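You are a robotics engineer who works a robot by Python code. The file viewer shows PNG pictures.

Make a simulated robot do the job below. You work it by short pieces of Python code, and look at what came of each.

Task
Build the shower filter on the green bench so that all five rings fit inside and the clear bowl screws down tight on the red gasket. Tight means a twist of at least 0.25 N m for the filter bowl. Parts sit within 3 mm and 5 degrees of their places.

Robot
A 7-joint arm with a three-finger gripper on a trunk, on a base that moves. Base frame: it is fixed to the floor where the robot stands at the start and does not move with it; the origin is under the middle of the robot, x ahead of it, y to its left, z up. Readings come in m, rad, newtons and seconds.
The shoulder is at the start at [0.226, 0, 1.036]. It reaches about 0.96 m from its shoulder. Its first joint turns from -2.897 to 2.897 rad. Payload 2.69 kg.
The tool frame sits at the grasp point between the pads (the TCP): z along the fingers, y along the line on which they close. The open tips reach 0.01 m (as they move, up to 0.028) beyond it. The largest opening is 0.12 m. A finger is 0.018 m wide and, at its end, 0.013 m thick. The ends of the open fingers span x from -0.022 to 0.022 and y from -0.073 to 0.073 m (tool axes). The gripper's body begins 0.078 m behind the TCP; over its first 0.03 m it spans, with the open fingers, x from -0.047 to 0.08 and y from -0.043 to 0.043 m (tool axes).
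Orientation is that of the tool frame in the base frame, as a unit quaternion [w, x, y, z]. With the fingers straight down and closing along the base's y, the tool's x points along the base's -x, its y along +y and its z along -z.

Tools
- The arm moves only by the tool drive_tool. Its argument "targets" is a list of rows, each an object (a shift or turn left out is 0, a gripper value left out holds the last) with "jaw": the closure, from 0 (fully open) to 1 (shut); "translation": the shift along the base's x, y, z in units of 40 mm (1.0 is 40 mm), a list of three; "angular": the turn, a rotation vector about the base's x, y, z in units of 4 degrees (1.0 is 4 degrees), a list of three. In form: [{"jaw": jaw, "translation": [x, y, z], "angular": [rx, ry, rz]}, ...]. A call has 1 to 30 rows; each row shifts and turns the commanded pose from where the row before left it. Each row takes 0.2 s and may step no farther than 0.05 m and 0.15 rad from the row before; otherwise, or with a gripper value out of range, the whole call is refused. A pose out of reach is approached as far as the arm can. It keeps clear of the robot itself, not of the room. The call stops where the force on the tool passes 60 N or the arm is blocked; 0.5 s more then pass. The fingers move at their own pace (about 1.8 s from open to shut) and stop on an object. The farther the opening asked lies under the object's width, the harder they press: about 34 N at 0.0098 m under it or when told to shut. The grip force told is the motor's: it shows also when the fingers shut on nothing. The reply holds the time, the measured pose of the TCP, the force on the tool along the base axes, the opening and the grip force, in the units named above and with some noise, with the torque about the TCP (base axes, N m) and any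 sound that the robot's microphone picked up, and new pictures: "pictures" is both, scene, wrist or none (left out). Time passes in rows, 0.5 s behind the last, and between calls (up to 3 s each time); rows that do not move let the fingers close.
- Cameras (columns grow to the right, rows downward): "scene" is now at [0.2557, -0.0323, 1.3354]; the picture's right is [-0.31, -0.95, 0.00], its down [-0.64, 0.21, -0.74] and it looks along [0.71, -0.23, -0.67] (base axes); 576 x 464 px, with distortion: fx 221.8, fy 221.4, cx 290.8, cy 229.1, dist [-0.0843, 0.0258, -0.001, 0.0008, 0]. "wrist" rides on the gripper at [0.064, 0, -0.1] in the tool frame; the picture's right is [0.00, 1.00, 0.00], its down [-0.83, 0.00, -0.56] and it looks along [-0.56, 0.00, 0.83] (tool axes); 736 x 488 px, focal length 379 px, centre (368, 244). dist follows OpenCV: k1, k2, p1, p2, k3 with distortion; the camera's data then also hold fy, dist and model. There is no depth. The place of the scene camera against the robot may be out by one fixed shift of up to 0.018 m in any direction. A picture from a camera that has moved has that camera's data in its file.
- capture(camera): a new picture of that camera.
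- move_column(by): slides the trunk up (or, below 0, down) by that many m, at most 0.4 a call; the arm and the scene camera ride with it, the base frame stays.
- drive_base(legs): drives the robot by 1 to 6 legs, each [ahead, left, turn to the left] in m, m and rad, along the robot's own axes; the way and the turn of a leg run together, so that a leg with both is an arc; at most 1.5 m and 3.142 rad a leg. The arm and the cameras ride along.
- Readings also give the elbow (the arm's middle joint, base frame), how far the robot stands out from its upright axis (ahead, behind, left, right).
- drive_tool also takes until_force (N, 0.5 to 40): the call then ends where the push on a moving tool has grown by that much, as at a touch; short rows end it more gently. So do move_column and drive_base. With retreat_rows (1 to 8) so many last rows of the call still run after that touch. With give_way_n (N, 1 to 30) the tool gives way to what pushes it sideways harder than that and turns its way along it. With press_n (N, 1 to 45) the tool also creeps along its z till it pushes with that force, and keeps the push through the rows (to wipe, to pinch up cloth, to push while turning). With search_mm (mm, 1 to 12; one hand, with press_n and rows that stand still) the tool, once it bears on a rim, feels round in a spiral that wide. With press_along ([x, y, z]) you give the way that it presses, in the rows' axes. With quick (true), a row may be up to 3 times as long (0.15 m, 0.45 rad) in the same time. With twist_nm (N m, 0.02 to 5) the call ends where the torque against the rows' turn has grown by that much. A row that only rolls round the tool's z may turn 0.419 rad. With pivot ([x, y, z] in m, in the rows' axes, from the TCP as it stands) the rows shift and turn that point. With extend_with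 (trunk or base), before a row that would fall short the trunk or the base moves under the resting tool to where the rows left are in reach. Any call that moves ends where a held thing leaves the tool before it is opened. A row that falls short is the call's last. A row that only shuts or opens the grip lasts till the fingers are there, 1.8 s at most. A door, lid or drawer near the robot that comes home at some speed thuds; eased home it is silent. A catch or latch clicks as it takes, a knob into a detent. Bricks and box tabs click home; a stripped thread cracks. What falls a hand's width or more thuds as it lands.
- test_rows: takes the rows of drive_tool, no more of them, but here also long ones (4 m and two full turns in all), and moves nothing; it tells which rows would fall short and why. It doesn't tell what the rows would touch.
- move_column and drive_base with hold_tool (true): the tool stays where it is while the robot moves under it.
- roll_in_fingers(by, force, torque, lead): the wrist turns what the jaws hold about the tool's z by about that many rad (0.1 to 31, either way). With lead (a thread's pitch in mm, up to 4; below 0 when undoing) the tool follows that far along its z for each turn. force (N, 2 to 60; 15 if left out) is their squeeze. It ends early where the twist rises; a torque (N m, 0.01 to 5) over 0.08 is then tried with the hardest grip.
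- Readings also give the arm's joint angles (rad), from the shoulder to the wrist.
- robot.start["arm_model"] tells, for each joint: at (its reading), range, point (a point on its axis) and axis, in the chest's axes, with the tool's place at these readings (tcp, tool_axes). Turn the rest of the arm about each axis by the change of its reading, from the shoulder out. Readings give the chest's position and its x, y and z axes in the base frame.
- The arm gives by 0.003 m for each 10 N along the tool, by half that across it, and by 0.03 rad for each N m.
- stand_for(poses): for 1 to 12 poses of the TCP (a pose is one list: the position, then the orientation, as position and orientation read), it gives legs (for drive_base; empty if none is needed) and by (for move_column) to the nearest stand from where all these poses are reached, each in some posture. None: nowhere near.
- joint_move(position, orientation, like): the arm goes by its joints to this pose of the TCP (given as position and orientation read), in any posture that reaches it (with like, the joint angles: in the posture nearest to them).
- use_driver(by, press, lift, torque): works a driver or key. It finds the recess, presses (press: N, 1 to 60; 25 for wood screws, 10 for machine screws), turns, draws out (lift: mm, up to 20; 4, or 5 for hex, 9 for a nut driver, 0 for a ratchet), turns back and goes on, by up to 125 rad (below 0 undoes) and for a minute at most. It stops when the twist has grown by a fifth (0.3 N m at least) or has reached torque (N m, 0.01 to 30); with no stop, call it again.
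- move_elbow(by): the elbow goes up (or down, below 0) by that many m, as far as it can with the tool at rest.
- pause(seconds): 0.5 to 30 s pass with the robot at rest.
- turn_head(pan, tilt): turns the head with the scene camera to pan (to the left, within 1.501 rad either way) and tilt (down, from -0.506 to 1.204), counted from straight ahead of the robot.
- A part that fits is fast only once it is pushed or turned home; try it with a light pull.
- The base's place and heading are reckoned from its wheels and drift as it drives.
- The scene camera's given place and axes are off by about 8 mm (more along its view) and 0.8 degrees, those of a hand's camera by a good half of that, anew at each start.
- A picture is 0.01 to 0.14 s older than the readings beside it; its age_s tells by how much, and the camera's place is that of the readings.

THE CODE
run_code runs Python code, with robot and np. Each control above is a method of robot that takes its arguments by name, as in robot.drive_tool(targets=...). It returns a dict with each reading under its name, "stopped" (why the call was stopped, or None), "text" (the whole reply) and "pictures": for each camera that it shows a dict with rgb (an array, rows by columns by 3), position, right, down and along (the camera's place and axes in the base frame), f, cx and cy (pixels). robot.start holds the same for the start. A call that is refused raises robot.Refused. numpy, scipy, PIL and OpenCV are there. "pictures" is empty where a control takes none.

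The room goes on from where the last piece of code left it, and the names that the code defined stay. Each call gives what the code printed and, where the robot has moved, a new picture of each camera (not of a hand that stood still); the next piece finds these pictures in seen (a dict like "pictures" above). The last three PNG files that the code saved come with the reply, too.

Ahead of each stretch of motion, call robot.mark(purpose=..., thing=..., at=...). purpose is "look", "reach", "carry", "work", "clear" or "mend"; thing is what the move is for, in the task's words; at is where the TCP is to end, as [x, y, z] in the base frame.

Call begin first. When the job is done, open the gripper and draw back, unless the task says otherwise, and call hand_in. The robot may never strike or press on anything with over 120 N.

Request:
begin()

```text
The code runs in /workdir/runs/start0.
time: 0.0
position: [0.3943, -0.2665, 1.1479]
orientation: [0.0, 0.0, 1.0, 0.0]
force: [0.2, -0.2, 0.4]
torque: [0.02, 0.02, 0.01]
gripper_width: 0.12
finger_force: 0.1
joint angles: [-0.124, 2.0, 0.836, 1.929, 0.841, 2.011, 0.998]
elbow: [0.5427, 0.0141, 1.2083]
trunk travel left (down, up): [-0.613, 0.0]
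robot x, y, heading: [0.0, 0.0009, 0.003]
stands out: [0.621, 0.306, 0.306, 0.348]
chest position: [0.1255, -0.0001, 1.0363]
chest axes: [[1.0, 0.0, 0.0], [0.0, 1.0, 0.0], [0.0, 0.0, 1.0]]
head pan, tilt: [-0.312, 0.733]
at 0 s; pictures: scene, wrist
```

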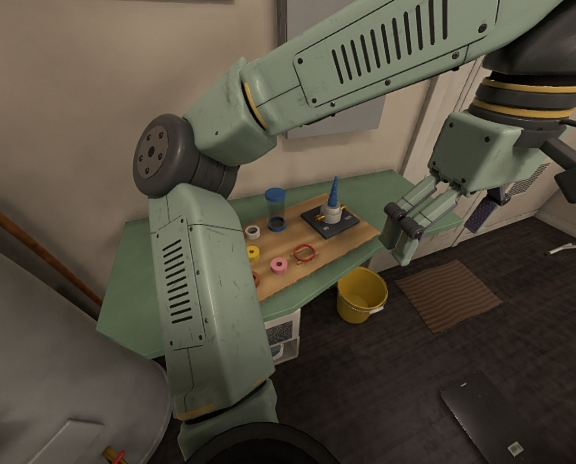

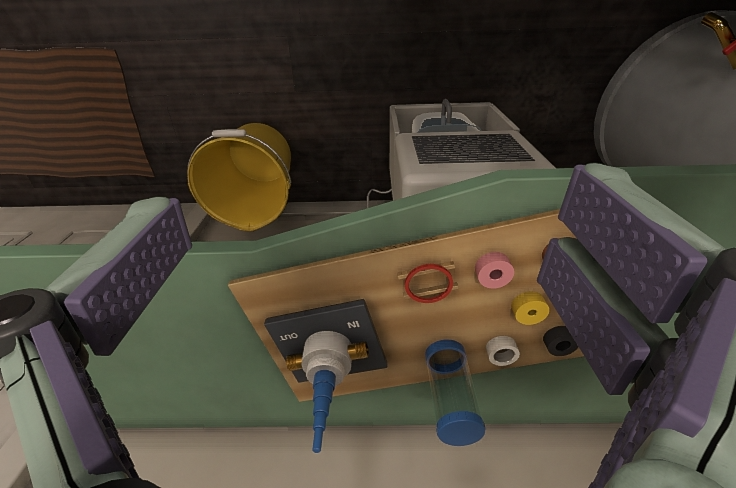

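```python
import numpy as np, cv2
from PIL import Image
s=robot.start
print(s.keys())
for k,v in s.items():
    if k not in('pictures','text'): print(k,v)
for n,p in s['pictures'].items():
    print(n,{k:v for k,v in p.items() if k!='rgb'})
def crop(p,box,sc,name):
    im=Image.fromarray(p['rgb'] if isinstance(p,dict) else p).crop(box)
    im=im.resize((int(im.width*sc),int(im.height*sc)),Image.BICUBIC); im.save(name)
crop(s['pictures']['scene'],(220,160,400,310),6,'a.png')
crop(s['pictures']['wrist'],(260,220,620,470),4,'b.png')
```

```text
dict_keys(['stopped', 'text', 'time', 'position', 'orientation', 'force', 'torque', 'gripper_width', 'finger_force', 'joint angles', 'elbow', 'trunk travel left (down, up)', 'robot x, y, heading', 'stands out', 'chest position', 'chest axes', 'head pan, tilt', 'pictures', 'arm_model'])
stopped None
time 0.0
position [0.3943, -0.2665, 1.1479]
orientation [0.0, 0.0, 1.0, 0.0]
force [0.2, -0.2, 0.4]
torque [0.02, 0.02, 0.01]
gripper_width 0.12
finger_force 0.1
joint angles [-0.124, 2.0, 0.836, 1.929, 0.841, 2.011, 0.998]
elbow [0.5427, 0.0141, 1.2083]
trunk travel left (down, up) [-0.613, 0.0]
robot x, y, heading [0.0, 0.0009, 0.003]
stands out [0.621, 0.306, 0.306, 0.348]
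chest position [0.1255, -0.0001, 1.0363]
chest axes [[1.0, 0.0, 0.0], [0.0, 1.0, 0.0], [0.0, 0.0, 1.0]]
head pan, tilt [-0.312, 0.733]
arm_model {'at': [-0.12409, 2.00015, 0.83549, 1.92876, 0.84055, 2.00992, 0.99885], 'range': [[-2.86234, 2.86234], [-1.15192, 2.16421], [-2.56563, 2.56563], [0.03491, 2.56563], [-2.86234, 2.86234], [-2.00713, 2.00713], [-3.00197, 3.00197]], 'point': [[0.1, 0.0, 0.1], [0.1, 0.0, 0.0], [0.1974, 0.0121, 0.045], [0.4183, 0.0133, 0.1714], [0.3894, -0.0802, 0.2417], [0.2695, -0.2665, 0.3458], [0.2695, -0.2665, 0.2758]], 'axis': [[0.0, 0.0, -1.0], [0.1237, -0.9923, 0.0], [0.9022, 0.1125, 0.4163], [0.3894, -0.6274, -0.6743], [-0.4898, -0.7611, 0.4254], [0.8409, -0.5412, 0.0], [-0.0001, -0.0002, -1.0]], 'slides': [False, False, False, False, False, False, False], 'tcp': [0.2694, -0.2665, 0.1104], 'tool_axes': [[-1.0, -0.0002, 0.0001], [-0.0002, 1.0, -0.0002], [-0.0001, -0.0002, -1.0]]}
scene {'position': array([ 0.2557, -0.0323,  1.3354]), 'right': array([-0.3081, -0.9513,  0.    ]), 'down': array([-0.6369,  0.2063, -0.7428]), 'along': array([ 0.7067, -0.2289, -0.6695]), 'f': 221.8, 'cx': 290.8, 'cy': 229.1, 'fy': 221.4, 'dist': array([-0.0843,  0.0258, -0.001 ,  0.0008,  0.    ]), 'model': 'radial', 'age_s': 0.072}
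wrist {'position': array([ 0.3313, -0.2673,  1.2476]), 'right': array([-6.3e-03,  1.0e+00,  1.0e-04]), 'down': array([0.8318, 0.0052, 0.5551]), 'along': array([ 0.5551,  0.0035, -0.8318]), 'f': 379.2, 'cx': 368.0, 'cy': 244.0, 'age_s': 0.09}
at 0 s; pictures: a.png, b.png
```

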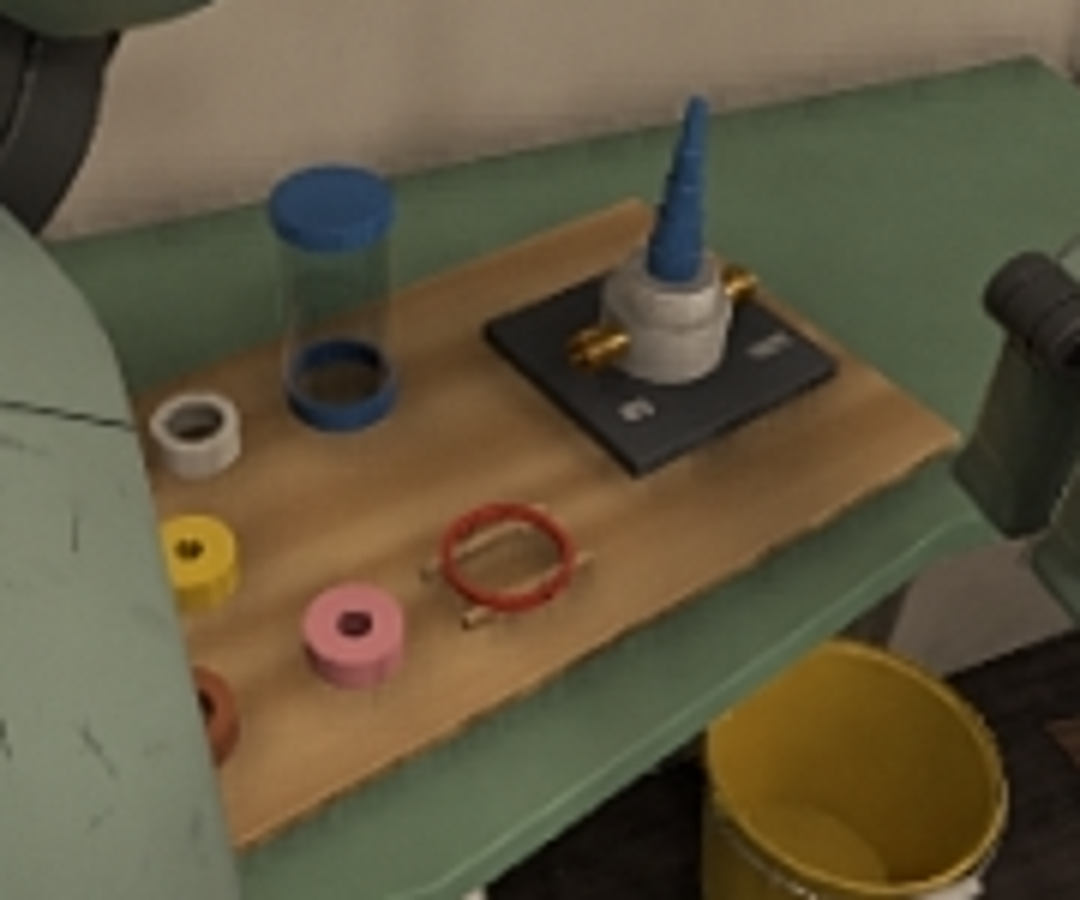

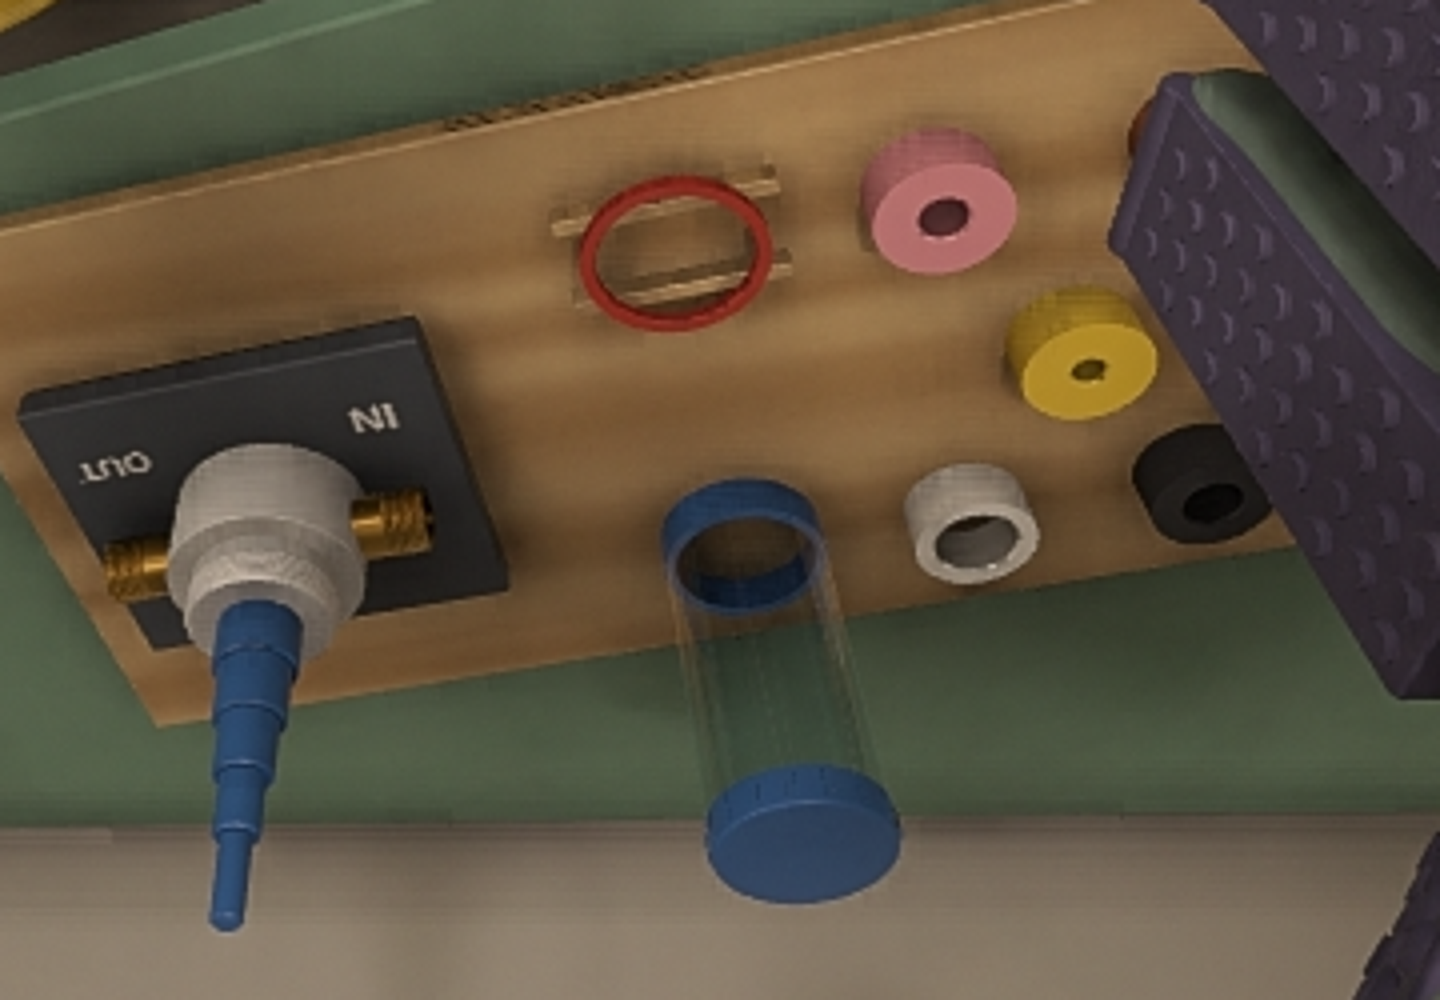

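```python
def ray(p,u,v):
    if 'dist' in p:
        K=np.array([[p['f'],0,p['cx']],[0,p['fy'],p['cy']],[0,0,1]])
        x,y=cv2.undistortPointsIter(np.array([[[u,v]]],float),K,np.array(p['dist']),None,None,(3,100,1e-9))[0,0]
    else:
        x=(u-p['cx'])/p['f']; y=(v-p['cy'])/p['f']
    d=x*np.array(p['right'])+y*np.array(p['down'])+np.array(p['along'])
    return np.array(p['position']),d/np.linalg.norm(d)
def proj(p,X):
    X=np.atleast_2d(X)-p['position']
    c=np.stack([X@p['right'],X@p['down'],X@p['along']],1)
    if 'dist' in p:
        K=np.array([[p['f'],0,p['cx']],[0,p['fy'],p['cy']],[0,0,1]])
        return cv2.projectPoints(c,np.zeros(3),np.zeros(3),K,np.array(p['dist']))[0][:,0]
    return np.stack([p['cx']+p['f']*c[:,0]/c[:,2],p['cy']+p['f']*c[:,1]/c[:,2]],1)
def tri(*rs):
    A=np.zeros((3,3));b=np.zeros(3)
    for o,d in rs:
        M=np.eye(3)-np.outer(d,d);A+=M;b+=M@o
    X=np.linalg.solve(A,b)
    return X,[np.linalg.norm(np.cross(X-o,d)) for o,d in rs]
def onz(p,u,v,z):
    o,d=ray(p,u,v); return o+d*(z-o[2])/d[2]
np.set_printoptions(precision=4,suppress=True,linewidth=150)
S0=s['pictures']['scene'];W0=s['pictures']['wrist']
A=lambda x,y:(220+x/6-.5,160+y/6-.5)
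B=lambda x,y:(260+x/4-.5,220+y/4-.5)
pts={'tip':((698,100),(226,920)),'bowltop':((332,198),(803,848)),'white':((195,420),(976,541)),'yellow':((190,548),(1088,370)),'pink':((354,622),(944,217)),'gasket':((508,556),(676,253)),
'plateIN':((640,465),(417,335)),'plateOUT':((836,364),(20,412)),'plateback':((484,326),(510,588)),'boardback':((640,198),(158,726))}
for k,(a,b) in pts.items():
    print(k,*tri(ray(S0,*A(*a)),ray(W0,*B(*b))))
print(tri(ray(S0,*A(960,437)),ray(W0,229,285)))
```

```text
tip [ 0.7415 -0.3208  1.0338] [np.float64(0.002244132956085487), np.float64(0.002244132956085509)]
bowltop [ 0.7747 -0.1532  0.9935] [np.float64(0.0017442729183294893), np.float64(0.0017442729183296355)]
white [ 0.7588 -0.0731  0.8895] [np.float64(0.0012120647004420454), np.float64(0.0012120647004423449)]
yellow [ 0.6736 -0.0549  0.8909] [np.float64(0.00039045200303863614), np.float64(0.00039045200303882896)]
pink [ 0.6099 -0.1139  0.8919] [np.float64(0.0003036008017379427), np.float64(0.0003036008017380806)]
gasket [ 0.6287 -0.1912  0.8871] [np.float64(8.354392064356976e-05), np.float64(8.35439206436213e-05)]
plateIN [ 0.6602 -0.2706  0.8908] [np.float64(0.0006220163683370996), np.float64(0.0006220163683368692)]
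plateOUT [ 0.6982 -0.402   0.8891] [np.float64(0.001667444697861372), np.float64(0.0016674446978615137)]
plateback [ 0.7876 -0.2368  0.8878] [np.float64(0.0013589122736889512), np.float64(0.001358912273688746)]
boardback [ 0.886  -0.3759  0.8805] [np.float64(0.0030354589367375708), np.float64(0.003035458936737566)]
(array([ 0.6363, -0.4383,  0.8834]), [np.float64(0.0003446689730724324), np.float64(0.00034466897307231013)])
at 0 s; pictures: none, as the robot has not moved
```

```python
# average several still pictures for less grain
def avgcap(cam,n=6):
    ims=[]
    for i in range(n):
        r=robot.capture(camera=cam); p=r['pictures'][cam]; ims.append(p['rgb'].astype(float))
    p=dict(p); p['rgb']=np.clip(np.mean(ims,0)+.5,0,255).astype(np.uint8); p['r']={k:v for k,v in r.items() if k!='pictures'}
    return p
W1=avgcap('wrist',4); S1=avgcap('scene',4)
print(W1['r'])
crop(W1,(275,315,385,460),8,'a.png')
crop(S1,(295,170,365,245),14,'b.png')
crop(W1,(390,235,590,375),7,'c.png')
for z in np.arange(0.88,1.05,0.01): print(round(z,3),proj(W0,[0.7415,-0.3208,z]),proj(S0,[0.7415,-0.3208,z]))
```

```text
{'stopped': None, 'text': 'taken', 'taken': ''}
0.88 [[328.0943 341.3245]] [[329.4627 219.6134]]
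0.89 [[327.4627 346.8762]] [[329.8245 217.2058]]
0.9 [[326.8108 352.6068]] [[330.1923 214.753 ]]
0.91 [[326.1376 358.5248]] [[330.5663 212.2538]]
0.92 [[325.4419 364.6398]] [[330.9466 209.7071]]
0.93 [[324.7227 370.9616]] [[331.3334 207.1118]]
0.94 [[323.9788 377.5011]] [[331.7268 204.4665]]
0.95 [[323.2088 384.2695]] [[332.1269 201.77  ]]
0.96 [[322.4114 391.2792]] [[332.5339 199.0211]]
0.97 [[321.585  398.5432]] [[332.948  196.2183]]
0.98 [[320.7281 406.0758]] [[333.3693 193.3604]]
0.99 [[319.8389 413.892 ]] [[333.7979 190.4458]]
1.0 [[318.9156 422.0081]] [[334.234  187.4732]]
1.01 [[317.9562 430.4419]] [[334.6778 184.4411]]
1.02 [[316.9584 439.2122]] [[335.1294 181.3479]]
1.03 [[315.9201 448.3397]] [[335.589 178.192]]
1.04 [[314.8385 457.8466]] [[336.0569 174.9719]]
1.05 [[313.7111 467.7571]] [[336.5331 171.6858]]
at 0 s; pictures: a.png, b.png, c.png
```

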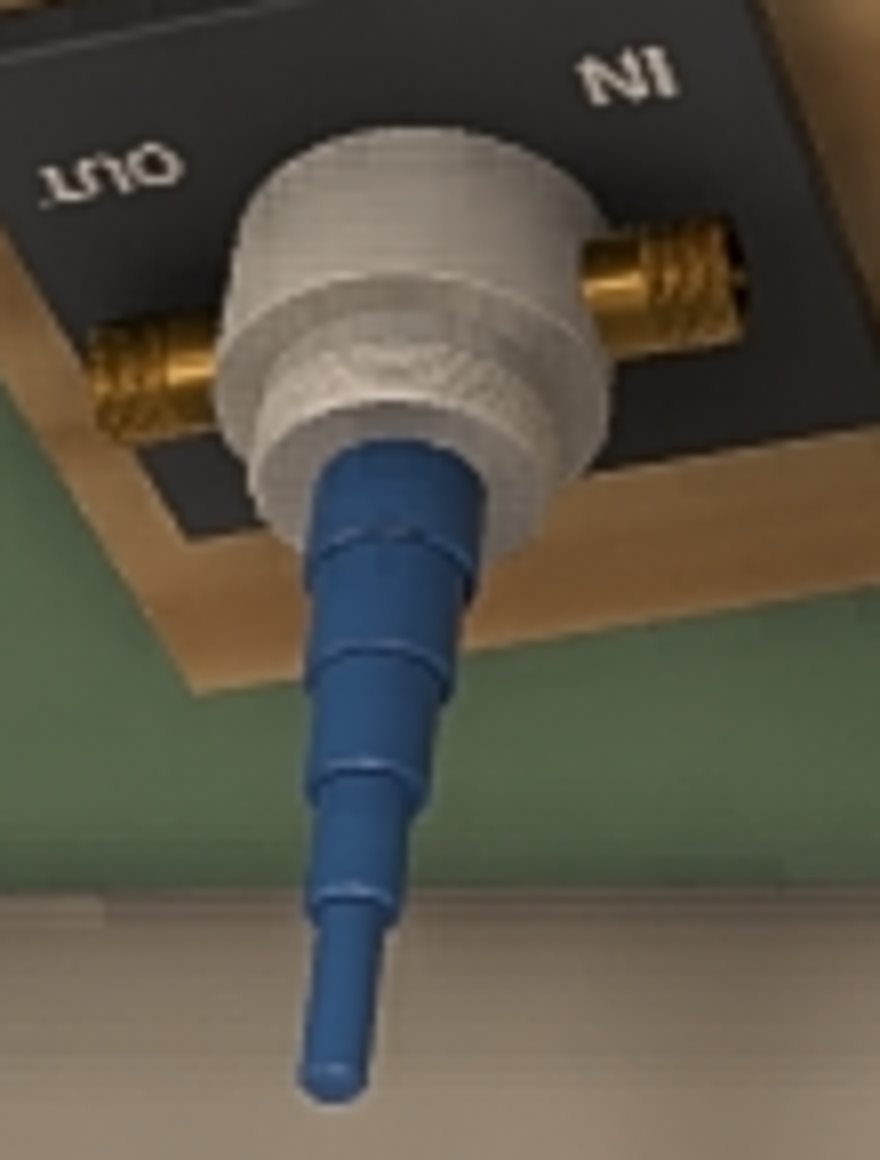

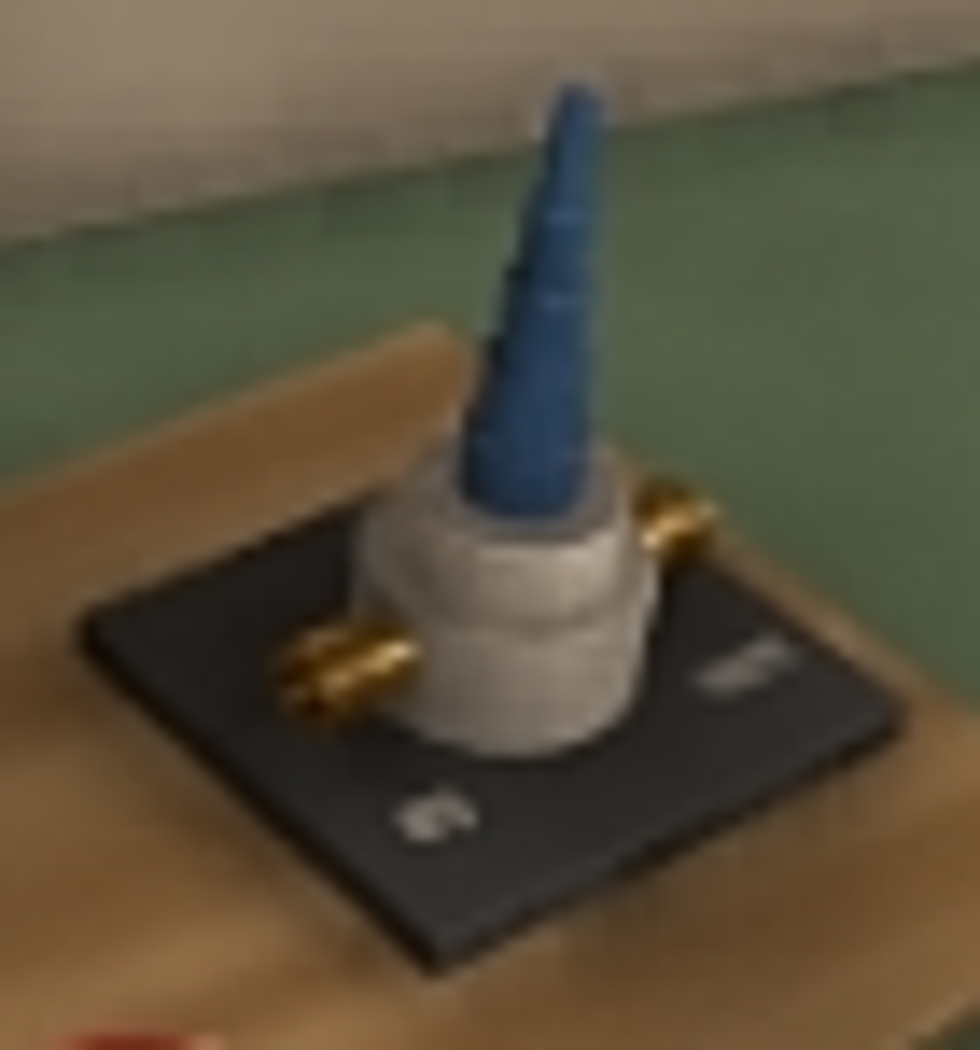

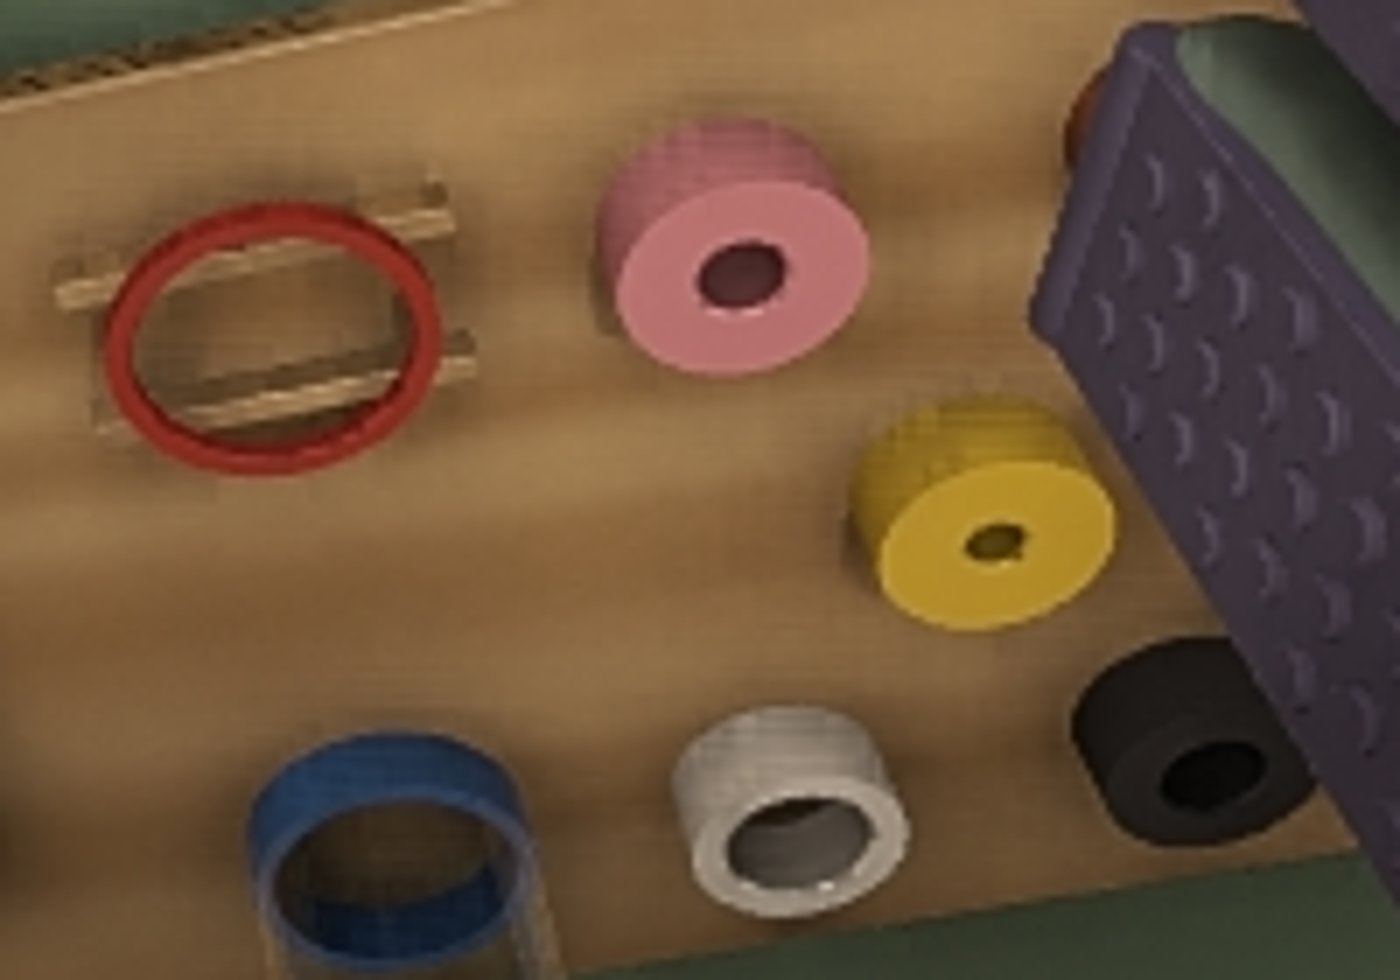

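```python
from scipy.spatial.transform import Rotation as Rot
for i in range(3):
    p=robot.capture(camera='wrist')['pictures']['wrist']; print(p['position'],p['right'],p['down'],p['along'],p['f'])
R0=Rot.from_quat([0,1,0,0])
def Ryaw(deg): return Rot.from_euler('z',deg,degrees=True)*R0
def q_of(R): x,y,z,w=R.as_quat(); return [w,x,y,z]
def R_of(q): return Rot.from_quat([q[1],q[2],q[3],q[0]])
Rg=Ryaw(-75); print(Rg.as_matrix())
P=[[0.629,-0.191,1.05],[0.629,-0.191,0.905],[0.629,-0.191,1.08],[0.7415,-0.321,1.08],[0.7415,-0.321,0.955],[0.7415,-0.321,1.08],[0.759,-0.073,1.05],[0.759,-0.073,0.9],[0.735,0.0,0.9],[0.59,-0.04,0.9],[0.775,-0.153,0.99],[0.775,-0.153,1.17],[0.7415,-0.321,1.17],[0.7415,-0.321,1.04]]
cur=np.array(s['position']);rows=[]
for i,p in enumerate(P):
    rows.append({'translation':list((np.array(p)-cur)/0.04),'angular':[0,0,-75/4 if i==0 else 0]});cur=np.array(p)
print(robot.test_rows(targets=rows)['text'])
print(robot.stand_for(poses=[p+q_of(Rg) for p in P[1:13]])['text'])
crop(S1,(200,0,480,240),4,'a.png')
```

```text
[ 0.3313 -0.2673  1.2476] [-0.0063  1.      0.0001] [0.8318 0.0052 0.5551] [ 0.5551  0.0035 -0.8318] 379.2
[ 0.3313 -0.2673  1.2476] [-0.0063  1.      0.0001] [0.8318 0.0052 0.5551] [ 0.5551  0.0035 -0.8318] 379.2
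[ 0.3313 -0.2673  1.2476] [-0.0063  1.      0.0001] [0.8318 0.0052 0.5551] [ 0.5551  0.0035 -0.8318] 379.2
[[-0.2588  0.9659  0.    ]
 [ 0.9659  0.2588  0.    ]
 [ 0.      0.     -1.    ]]
would fall short: row 3, 4, 5, 6, 7, 8, 9, 10, 11, 12, 13, 14 (row 3: joint 6, 7 at its end (1 is at the shoulder); short by 0.012 m and 0.0 rad; another posture of the arm reaches the last pose; with extend_with the robot looks for a place from which the rows are in reach)
legs: [[0.15, -0.225, 0.0]]
by: 0.0
at 0 s; pictures: scene, wrist, a.png
```

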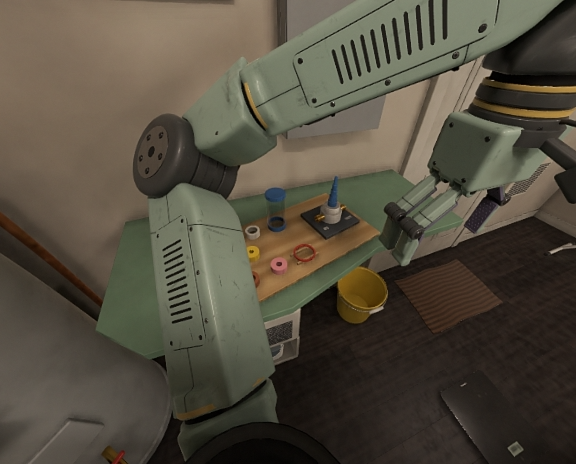

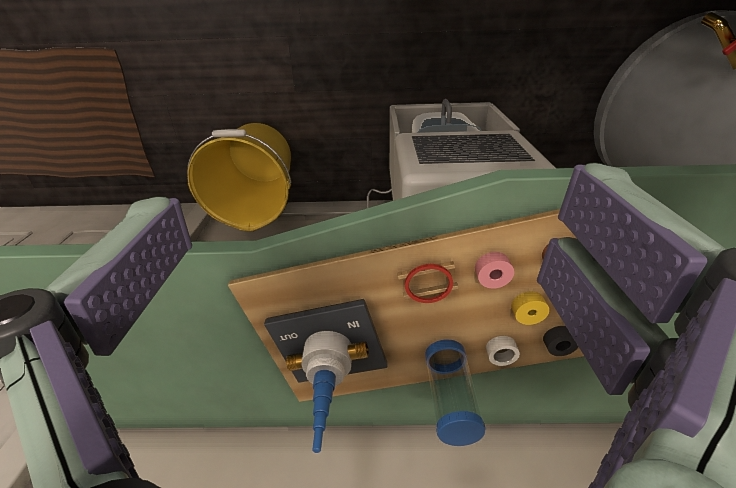

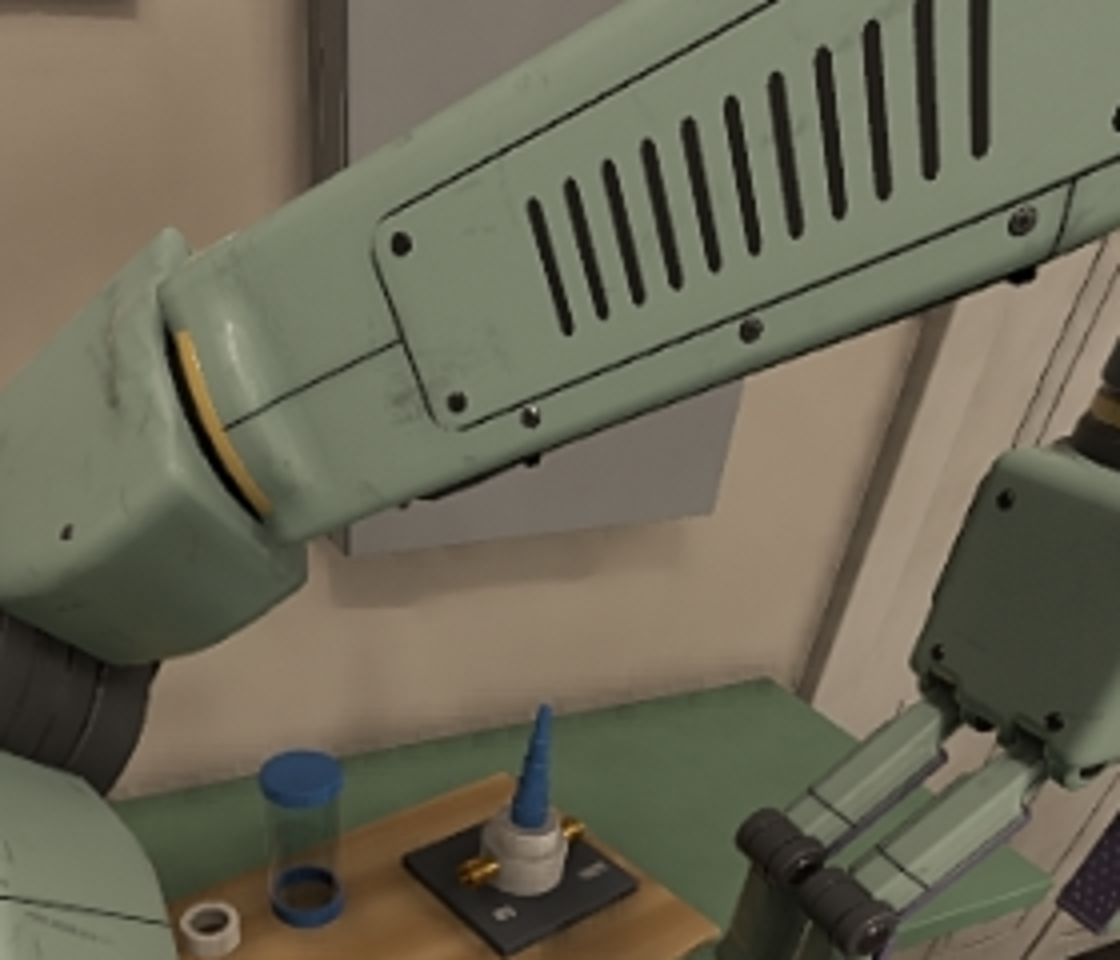

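```python
from scipy.optimize import least_squares
am=s['arm_model']; q0=np.array(am['at']); rng=np.array(am['range']); AP=np.array(am['point']); AX=np.array(am['axis'])
def fk(q):
    R=np.eye(3);t=np.zeros(3);el=None
    for i in range(7):
        if i==3: el=R@AP[3]+t
        Ri=Rot.from_rotvec(AX[i]/np.linalg.norm(AX[i])*(q[i]-q0[i])).as_matrix()
        t=t+R@(AP[i]-Ri@AP[i]); R=R@Ri
    return R@np.array(am['tcp'])+t, R@np.array(am['tool_axes']).T, el
chest=np.array(s['chest position'])
def ik(p,R,qs,base=(0,0),q3=None):
    pc=np.array(p)-chest-np.array([base[0],base[1],0])
    def f(q):
        x,Rm,el=fk(q)
        return np.r_[(x-pc)*10,Rot.from_matrix(Rm@R.as_matrix().T).as_rotvec()*3,0.01*(q-qs), 0 if q3 is None else 0.1*(q[2]-q3)]
    lo=rng[:,0].copy();hi=rng[:,1].copy();lo[6]=-9;hi[6]=9
    r=least_squares(f,np.clip(qs,lo+1e-3,hi-1e-3),bounds=(lo,hi))
    return r.x,np.linalg.norm(r.fun[:3])/10,np.linalg.norm(r.fun[3:6])/3,fk(r.x)[2]+chest+np.array([base[0],base[1],0])
for base in [(0,0),(0.08,-0.15)]:
    print(base);q=q0.copy()
    for p in P:
        q,e,er,el=ik(p,Ryaw(0),q,base); print(p,q.round(2),round(e,4),round(er,3),el.round(3))
def trial(P,yaws,cur=None,y0=0):
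    cur=np.array(s['position']) if cur is None else np.array(cur);rows=[]
    for p,y in zip(P,yaws):
        rows.append({'translation':list((np.array(p)-cur)/0.04),'angular':[0,0,(y-y0)/4]});cur=np.array(p);y0=y
    return robot.test_rows(targets=rows)['text']
for y in (0,15,60,105): print(y,trial(P,[y]*len(P)))
```

```text
(0, 0)
[0.629, -0.191, 1.05] [-0.45  1.77  1.07  1.77  1.25  2.01  1.7 ] 0.0 0.0 [0.554 0.124 1.123]
[0.629, -0.191, 0.905] [-0.52  1.56  1.29  1.96  1.47  1.83  1.68] 0.0 0.0 [0.555 0.149 1.043]
[0.629, -0.191, 1.08] [-0.45  1.85  1.07  1.71  1.19  2.01  1.73] 0.0 0.0 [0.546 0.121 1.151]
[0.7415, -0.321, 1.08] [0.04 1.91 1.3  0.98 1.42 1.98 2.05] 0.0 0.0 [ 0.56  -0.046  1.167]
[0.7415, -0.321, 0.955] [-0.07  1.73  1.36  1.24  1.48  1.82  1.95] 0.0 0.0 [ 0.581 -0.009  1.1  ]
[0.7415, -0.321, 1.08] [0.04 1.92 1.3  0.98 1.42 1.98 2.05] 0.0 0.0 [ 0.56  -0.046  1.167]
[0.759, -0.073, 1.05] [-0.58  1.79  1.16  1.41  1.4   2.01  2.22] 0.0 0.0 [0.535 0.163 1.128]
[0.759, -0.073, 0.9] [-0.66  1.57  1.32  1.62  1.56  1.82  2.18] 0.0 0.0 [0.531 0.193 1.045]
[0.735, 0.0, 0.9] [-0.85  1.55  1.3   1.74  1.55  1.84  2.25] 0.0 0.0 [0.49  0.247 1.038]
[0.59, -0.04, 0.9] [-0.98  1.53  1.25  2.23  1.41  1.84  1.87] 0.0 0.0 [0.455 0.279 1.033]
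[0.775, -0.153, 0.99] [-0.42  1.74  1.28  1.38  1.45  1.89  2.14] 0.0 0.0 [0.561 0.114 1.108]
[0.775, -0.153, 1.17] [-0.27  2.16  1.45  0.9   1.14  2.01  2.38] 0.0 0.0 [0.521 0.044 1.24 ]
[0.7415, -0.321, 1.17] [0.2  2.16 1.63 0.61 1.16 2.01 2.26] 0.0021 0.008 [ 0.512 -0.094  1.236]
[0.7415, -0.321, 1.04] [-0.03  2.04  1.61  1.08  1.14  1.75  2.06] 0.0 0.0 [ 0.549 -0.025  1.196]
(0.08, -0.15)
[0.629, -0.191, 1.05] [-0.93  1.74  0.91  2.13  1.04  2.01  1.77] 0.0 0.0 [0.537 0.116 1.117]
[0.629, -0.191, 0.905] [-1.01  1.52  1.21  2.35  1.35  1.86  1.78] 0.0 0.0 [0.525 0.138 1.032]
[0.629, -0.191, 1.08] [-0.94  1.82  0.89  2.07  0.98  2.01  1.8 ] 0.0 0.0 [0.529 0.112 1.145]
[0.7415, -0.321, 1.08] [-0.5   1.9   1.14  1.63  1.18  1.96  1.87] 0.0 0.0 [ 0.615 -0.016  1.168]
[0.7415, -0.321, 0.955] [-0.56  1.73  1.29  1.84  1.34  1.79  1.82] 0.0 0.0 [0.623 0.01  1.104]
[0.7415, -0.321, 1.08] [-0.5   1.9   1.14  1.63  1.18  1.95  1.87] 0.0 0.0 [ 0.615 -0.016  1.168]
[0.759, -0.073, 1.05] [-1.04  1.77  1.09  1.72  1.27  2.01  2.34] 0.0 0.0 [0.511 0.135 1.124]
[0.759, -0.073, 0.9] [-1.11  1.56  1.3   1.92  1.49  1.83  2.32] 0.0 0.0 [0.496 0.157 1.041]
[0.735, 0.0, 0.9] [-1.28  1.54  1.29  1.94  1.5   1.85  2.48] 0.0 0.0 [0.441 0.185 1.034]
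[0.59, -0.04, 0.9] [-1.53  1.5   1.2   2.42  1.34  1.86  2.23] 0.0 0.0 [0.352 0.208 1.024]
[0.775, -0.153, 0.99] [-0.9   1.74  1.21  1.79  1.32  1.87  2.19] 0.0 0.0 [0.551 0.106 1.109]
[0.775, -0.153, 1.17] [-0.84  2.12  1.17  1.39  1.04  2.01  2.35] 0.0 0.0 [0.529 0.052 1.237]
[0.7415, -0.321, 1.17] [-0.5   2.16  1.2   1.4   1.    1.97  2.01] 0.0 0.0 [ 0.577 -0.04   1.248]
[0.7415, -0.321, 1.04] [-0.58  2.    1.3   1.71  1.1   1.75  1.91] 0.0 0.0 [ 0.595 -0.001  1.194]
0 every row is in reach
15 every row is in reach
60 every row is in reach
105 every row is in reach
at 0 s; pictures: scene, wrist
```

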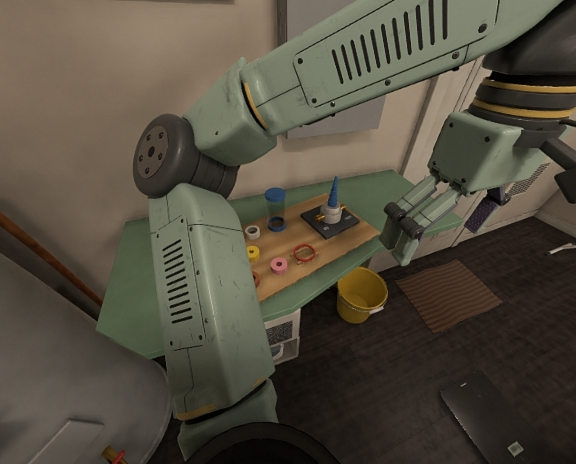

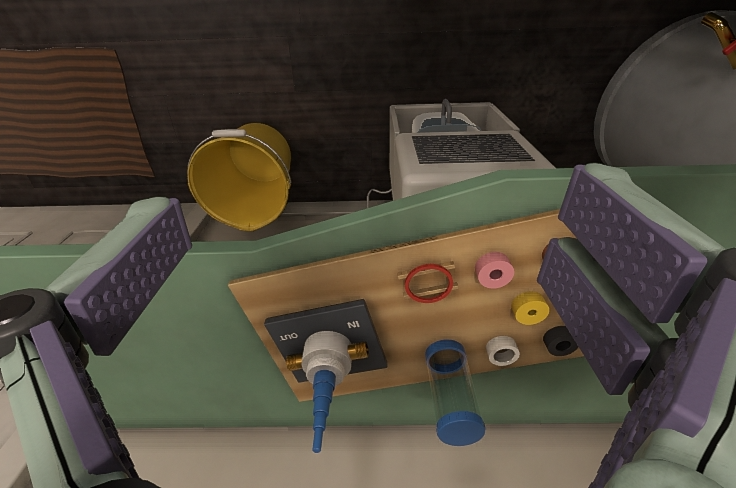

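```python
for base in [(0,0),(0,-0.1),(0.04,-0.1),(0.06,-0.12),(0.08,-0.15),(0.12,-0.2)]:
    out=[]
    for xy in [(0.7415,-0.321),(0.76,-0.23)]:
        q=np.array([-0.3,2,1.3,1.3,1.1,1.8,1.9])
        for z in np.arange(1.12,1.32,0.01):
            q,e,er,el=ik([*xy,z],Ryaw(0),q,base)
            if e>0.0005 or er>0.002: break
        out.append(round(z-0.01,2))
    print(base,out)
for uv in [(500,169),(245,240),(600,163),(0,245)]: print(onz(W0,*uv,0.87))
for uv in [(390,104),(492,102),(445,100)]: print(onz(W0,*uv,0.2))
# stick direction
a=onz(W1,390+57/7,235+297/7,0.885);b=onz(W1,390+455/7,235+218/7,0.885);print(a,b,np.degrees(np.arctan2(*(b-a)[1::-1])))
```

```text
(0, 0) [np.float64(1.16), np.float64(1.17)]
(0, -0.1) [np.float64(1.17), np.float64(1.17)]
(0.04, -0.1) [np.float64(1.17), np.float64(1.17)]
(0.06, -0.12) [np.float64(1.18), np.float64(1.18)]
(0.08, -0.15) [np.float64(1.18), np.float64(1.18)]
(0.12, -0.2) [np.float64(1.18), np.float64(1.18)]
[ 0.4871 -0.1267  0.87  ]
[ 0.5785 -0.412   0.87  ]
[ 0.4797 -0.0233  0.87  ]
[ 0.5875 -0.707   0.87  ]
[ 0.5815 -0.2071  0.2   ]
[0.5747 0.0638 0.2   ]
[ 0.5704 -0.0617  0.2   ]
[ 0.6221 -0.2286  0.885 ] [ 0.6045 -0.1615  0.885 ] 104.73841152290221
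at 0 s; pictures: none, as the robot has not moved
```

```python
for z in (1.17,1.18,1.19,1.2):
    PP=[[0.629,-0.191,1.05],[0.7415,-0.321,1.08],[0.775,-0.153,1.06],[0.775,-0.153,0.99],[0.775,-0.17,1.1],[0.755,-0.26,z],[0.7415,-0.321,z],[0.7415,-0.321,1.04]]
    print(z,trial(PP,[105]*len(PP)))
```

```text
1.17 every row is in reach
1.18 would fall short: row 6, 7 (row 6: joint 2, 6 at its end (1 is at the shoulder); short by 0.012 m and 0.0 rad; another posture of the arm reaches the last pose; with extend_with the robot looks for a place from which the rows are in reach)
1.19 would fall short: row 6, 7 (row 6: joint 2, 6 at its end (1 is at the shoulder); short by 0.027 m and 0.0 rad; another posture of the arm reaches the last pose; with extend_with the robot looks for a place from which the rows are in reach)
1.2 would fall short: row 6, 7 (row 6: joint 2, 6 at its end (1 is at the shoulder); short by 0.039 m and 0.0 rad; another posture of the arm reaches the last pose; with extend_with the robot looks for a place from which the rows are in reach)
at 0 s; pictures: scene, wrist
```

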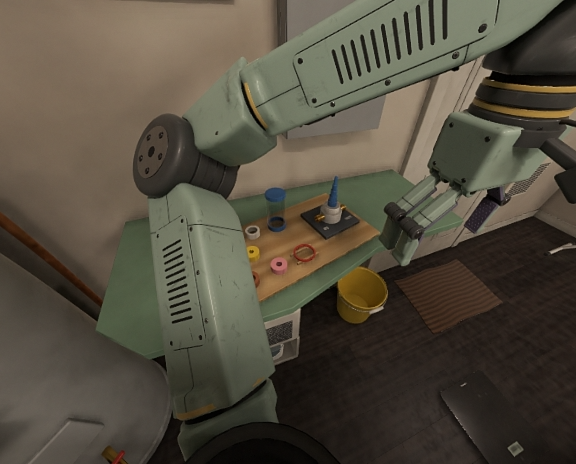

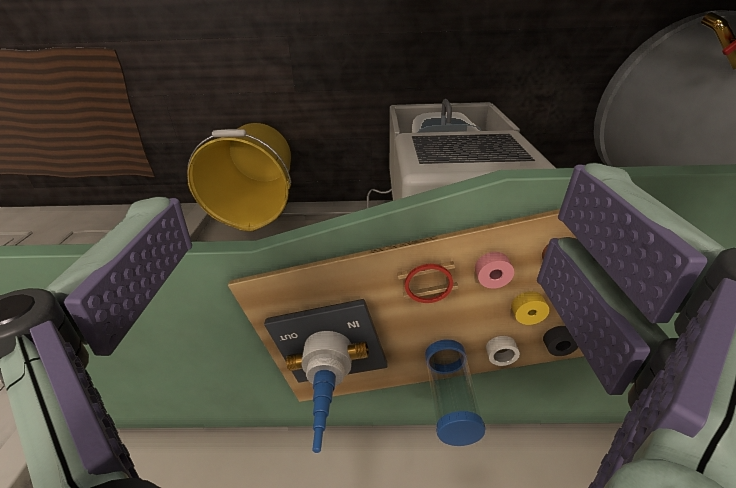

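```python
from scipy.interpolate import PchipInterpolator
st={'p':np.array(s['position']),'R':R_of(s['orientation']),'jaw':0.0,'r':s}
views=[]
def show(r):
    R=R_of(r['orientation']); e=(R*R0.inv()).as_euler('ZYX',degrees=True)
    print('t',r['time'],'p',r['position'],'ypr',e.round(2),'F',r['force'],'T',r['torque'],'w',r['gripper_width'],'ff',r['finger_force'],'stop',r['stopped'],'q',r['joint angles'],'chest',r['chest position'])
    ex={k:v for k,v in r.items() if k not in s}
    if ex: print('   extra',ex)
def upd(r):
    st['r']=r; st['p']=np.array(r['position']); st['R']=R_of(r['orientation']); show(r); return r
def mkrows(wps,R=None,jaw=None,step=0.035,astep=0.13,n=None,ease=True,rot_span=(0,1),jaw_span=(0,1)):
    W=np.vstack([st['p']]+[np.array(w,float) for w in wps])
    d=np.r_[0,np.cumsum(np.linalg.norm(np.diff(W,axis=0),axis=1)+1e-9)]
    f=PchipInterpolator(d/d[-1],W)
    rv=np.zeros(3) if R is None else (R*st['R'].inv()).as_rotvec()
    k=1.25 if ease else 1
    if n is None: n=int(max(2,np.ceil(k*d[-1]/step),np.ceil(k*np.linalg.norm(rv)/astep/(rot_span[1]-rot_span[0]))))
    t=np.linspace(0,1,n+1)
    u=0.5*t+0.5*(3*t**2-2*t**3) if ease else t
    X=f(u); ur=np.clip((u-rot_span[0])/(rot_span[1]-rot_span[0]),0,1); uj=np.clip((u-jaw_span[0])/(jaw_span[1]-jaw_span[0]),0,1)
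    rows=[]
    for i in range(n):
        row={'translation':[float(v) for v in (X[i+1]-X[i])/0.04],'angular':[float(v) for v in np.degrees(rv)*(ur[i+1]-ur[i])/4]}
        if jaw is not None and uj[i+1]>0: row['jaw']=float(jaw)
        rows.append(row)
    return rows
def go(wps,R=None,jaw=None,step=0.035,n=None,ease=True,rot_span=(0,1),jaw_span=(0,1),pre=[],post=[],**kw):
    rows=pre+mkrows(wps,R,jaw,step,n=n,ease=ease,rot_span=rot_span,jaw_span=jaw_span)+post
    return upd(robot.drive_tool(targets=rows,**kw))
def snap(name,n=3):
    p=avgcap('wrist',n); p['tcp']=st['p'].copy(); p['R']=st['R']; p['w']=st['r']['gripper_width']; p['name']=name; views.append(p); return p
W1['tcp']=st['p'].copy();W1['R']=st['R'];W1['w']=0.12;W1['name']='start';views.append(W1)
robot.mark(purpose='reach',thing='red gasket',at=[0.629,-0.191,0.905])
r=go([[0.565,-0.215,1.06]],Ryaw(50),jaw=0.35)
V1=snap('v1'); print({k:v for k,v in V1.items() if k!='rgb'})
crop(V1,(0,0,736,488),2,'a.png')
```

```text
t 2.3 p [0.5641, -0.2142, 1.0592] ypr [50.16  0.04 -0.36] F [-0.3, 0.2, 0.2] T [0.01, -0.02, 0.0] w 0.0781 ff 0.1 stop None q [-0.49, 1.939, 1.115, 1.899, 1.058, 1.841, 0.7] chest [0.126, 0.0, 1.0356]
   extra {"joints allow a turn about the tool's z of": [2.269, -3.84]}
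{'position': array([ 0.5222, -0.2638,  1.1581]), 'right': array([-0.7697,  0.6385, -0.0033]), 'down': array([0.53  , 0.6417, 0.5543]), 'along': array([ 0.356 ,  0.4248, -0.8324]), 'f': 379.2, 'cx': 368.0, 'cy': 244.0, 'age_s': 0.064, 'r': {'stopped': None, 'text': 'taken', 'taken': ''}, 'tcp': array([ 0.5641, -0.2142,  1.0592]), 'R': Rotation.from_matrix(array([[-0.6407, -0.7678,  0.0044],
                            [-0.7678,  0.6407, -0.0046],
                            [ 0.0007, -0.0063, -1.    ]])), 'w': 0.0781, 'name': 'v1'}
at 2 s; pictures: scene, wrist, a.png
```

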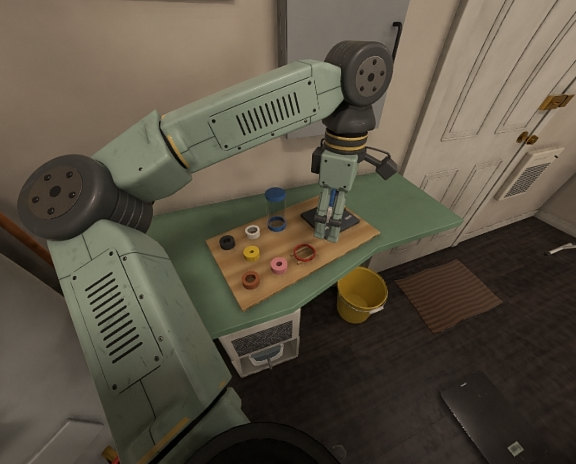

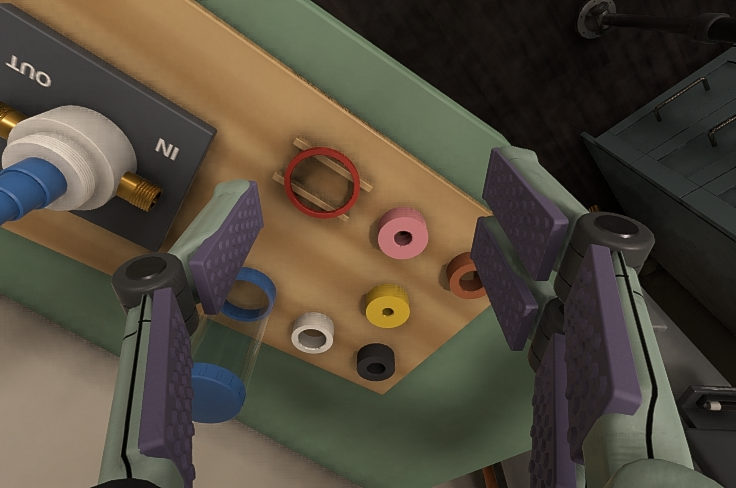

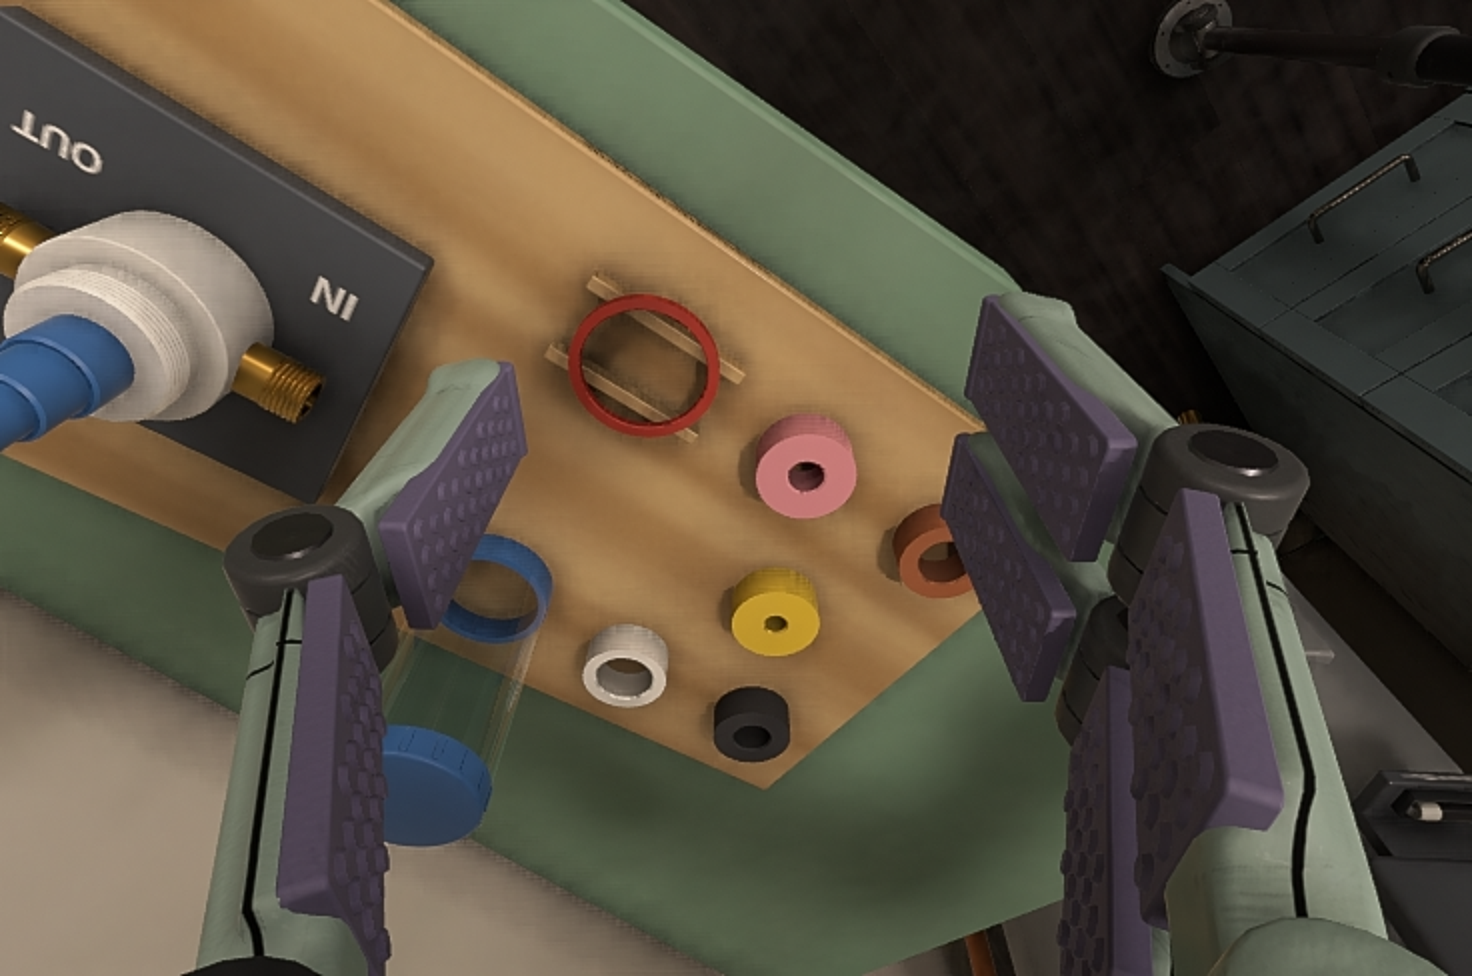

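```python
S2=avgcap('scene',4)
o,d=ray(S2,277,20); Xb=o+d*(0.969-o[0])/d[0]; o,d=ray(S2,286.5,20); Xf=o+d*(Xb[1]-o[1])/d[1]; print(Xb,Xf)
for uv in [(287,138),(378,128),(398,25),(393,55)]:
    o,d=ray(S2,*uv); print(o+d*(Xf[0]-o[0])/d[0])
print(proj(S2,V1['position']),proj(S2,st['p']))
crop(S2,(200,100,410,320),6,'a.png')
C=lambda x,y:(x/2-.5,y/2-.5)
for k,(a,b) in {'white':((625,678),(976,541)),'yellow':((775,624),(1088,370)),'pink':((806,476),(944,217)),'gasket':((643,367),(676,253)),'plateIN':((432,262),(417,335))}.items():
    print(k,*tri(ray(V1,*C(*a)),ray(W0,*B(*b))))
crop(V1,(260,130,500,400),5,'b.png')
```

```text
[ 0.969  -0.2265  1.3732] [ 0.8881 -0.2265  1.3691]
[ 0.8881 -0.2252  1.1019]
[ 0.8881 -0.5417  1.1042]
[ 0.8881 -0.5284  1.3669]
[ 0.8881 -0.5347  1.3039]
[[374.7586 176.6949]] [[329.6942 214.5004]]
white [ 0.7532 -0.0754  0.8922] [np.float64(0.0003944649630018097), np.float64(0.0003944649630017674)]
yellow [ 0.672  -0.0559  0.8916] [np.float64(0.0004097430153183335), np.float64(0.00040974301531841403)]
pink [ 0.6098 -0.1144  0.8922] [np.float64(0.000409796838175767), np.float64(0.0004097968381757258)]
gasket [ 0.6316 -0.1909  0.8832] [np.float64(0.0005195576850317011), np.float64(0.0005195576850317897)]
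plateIN [ 0.6565 -0.2704  0.8939] [np.float64(0.00020002539033222623), np.float64(0.00020002539033223374)]
at 2 s; pictures: a.png, b.png
```

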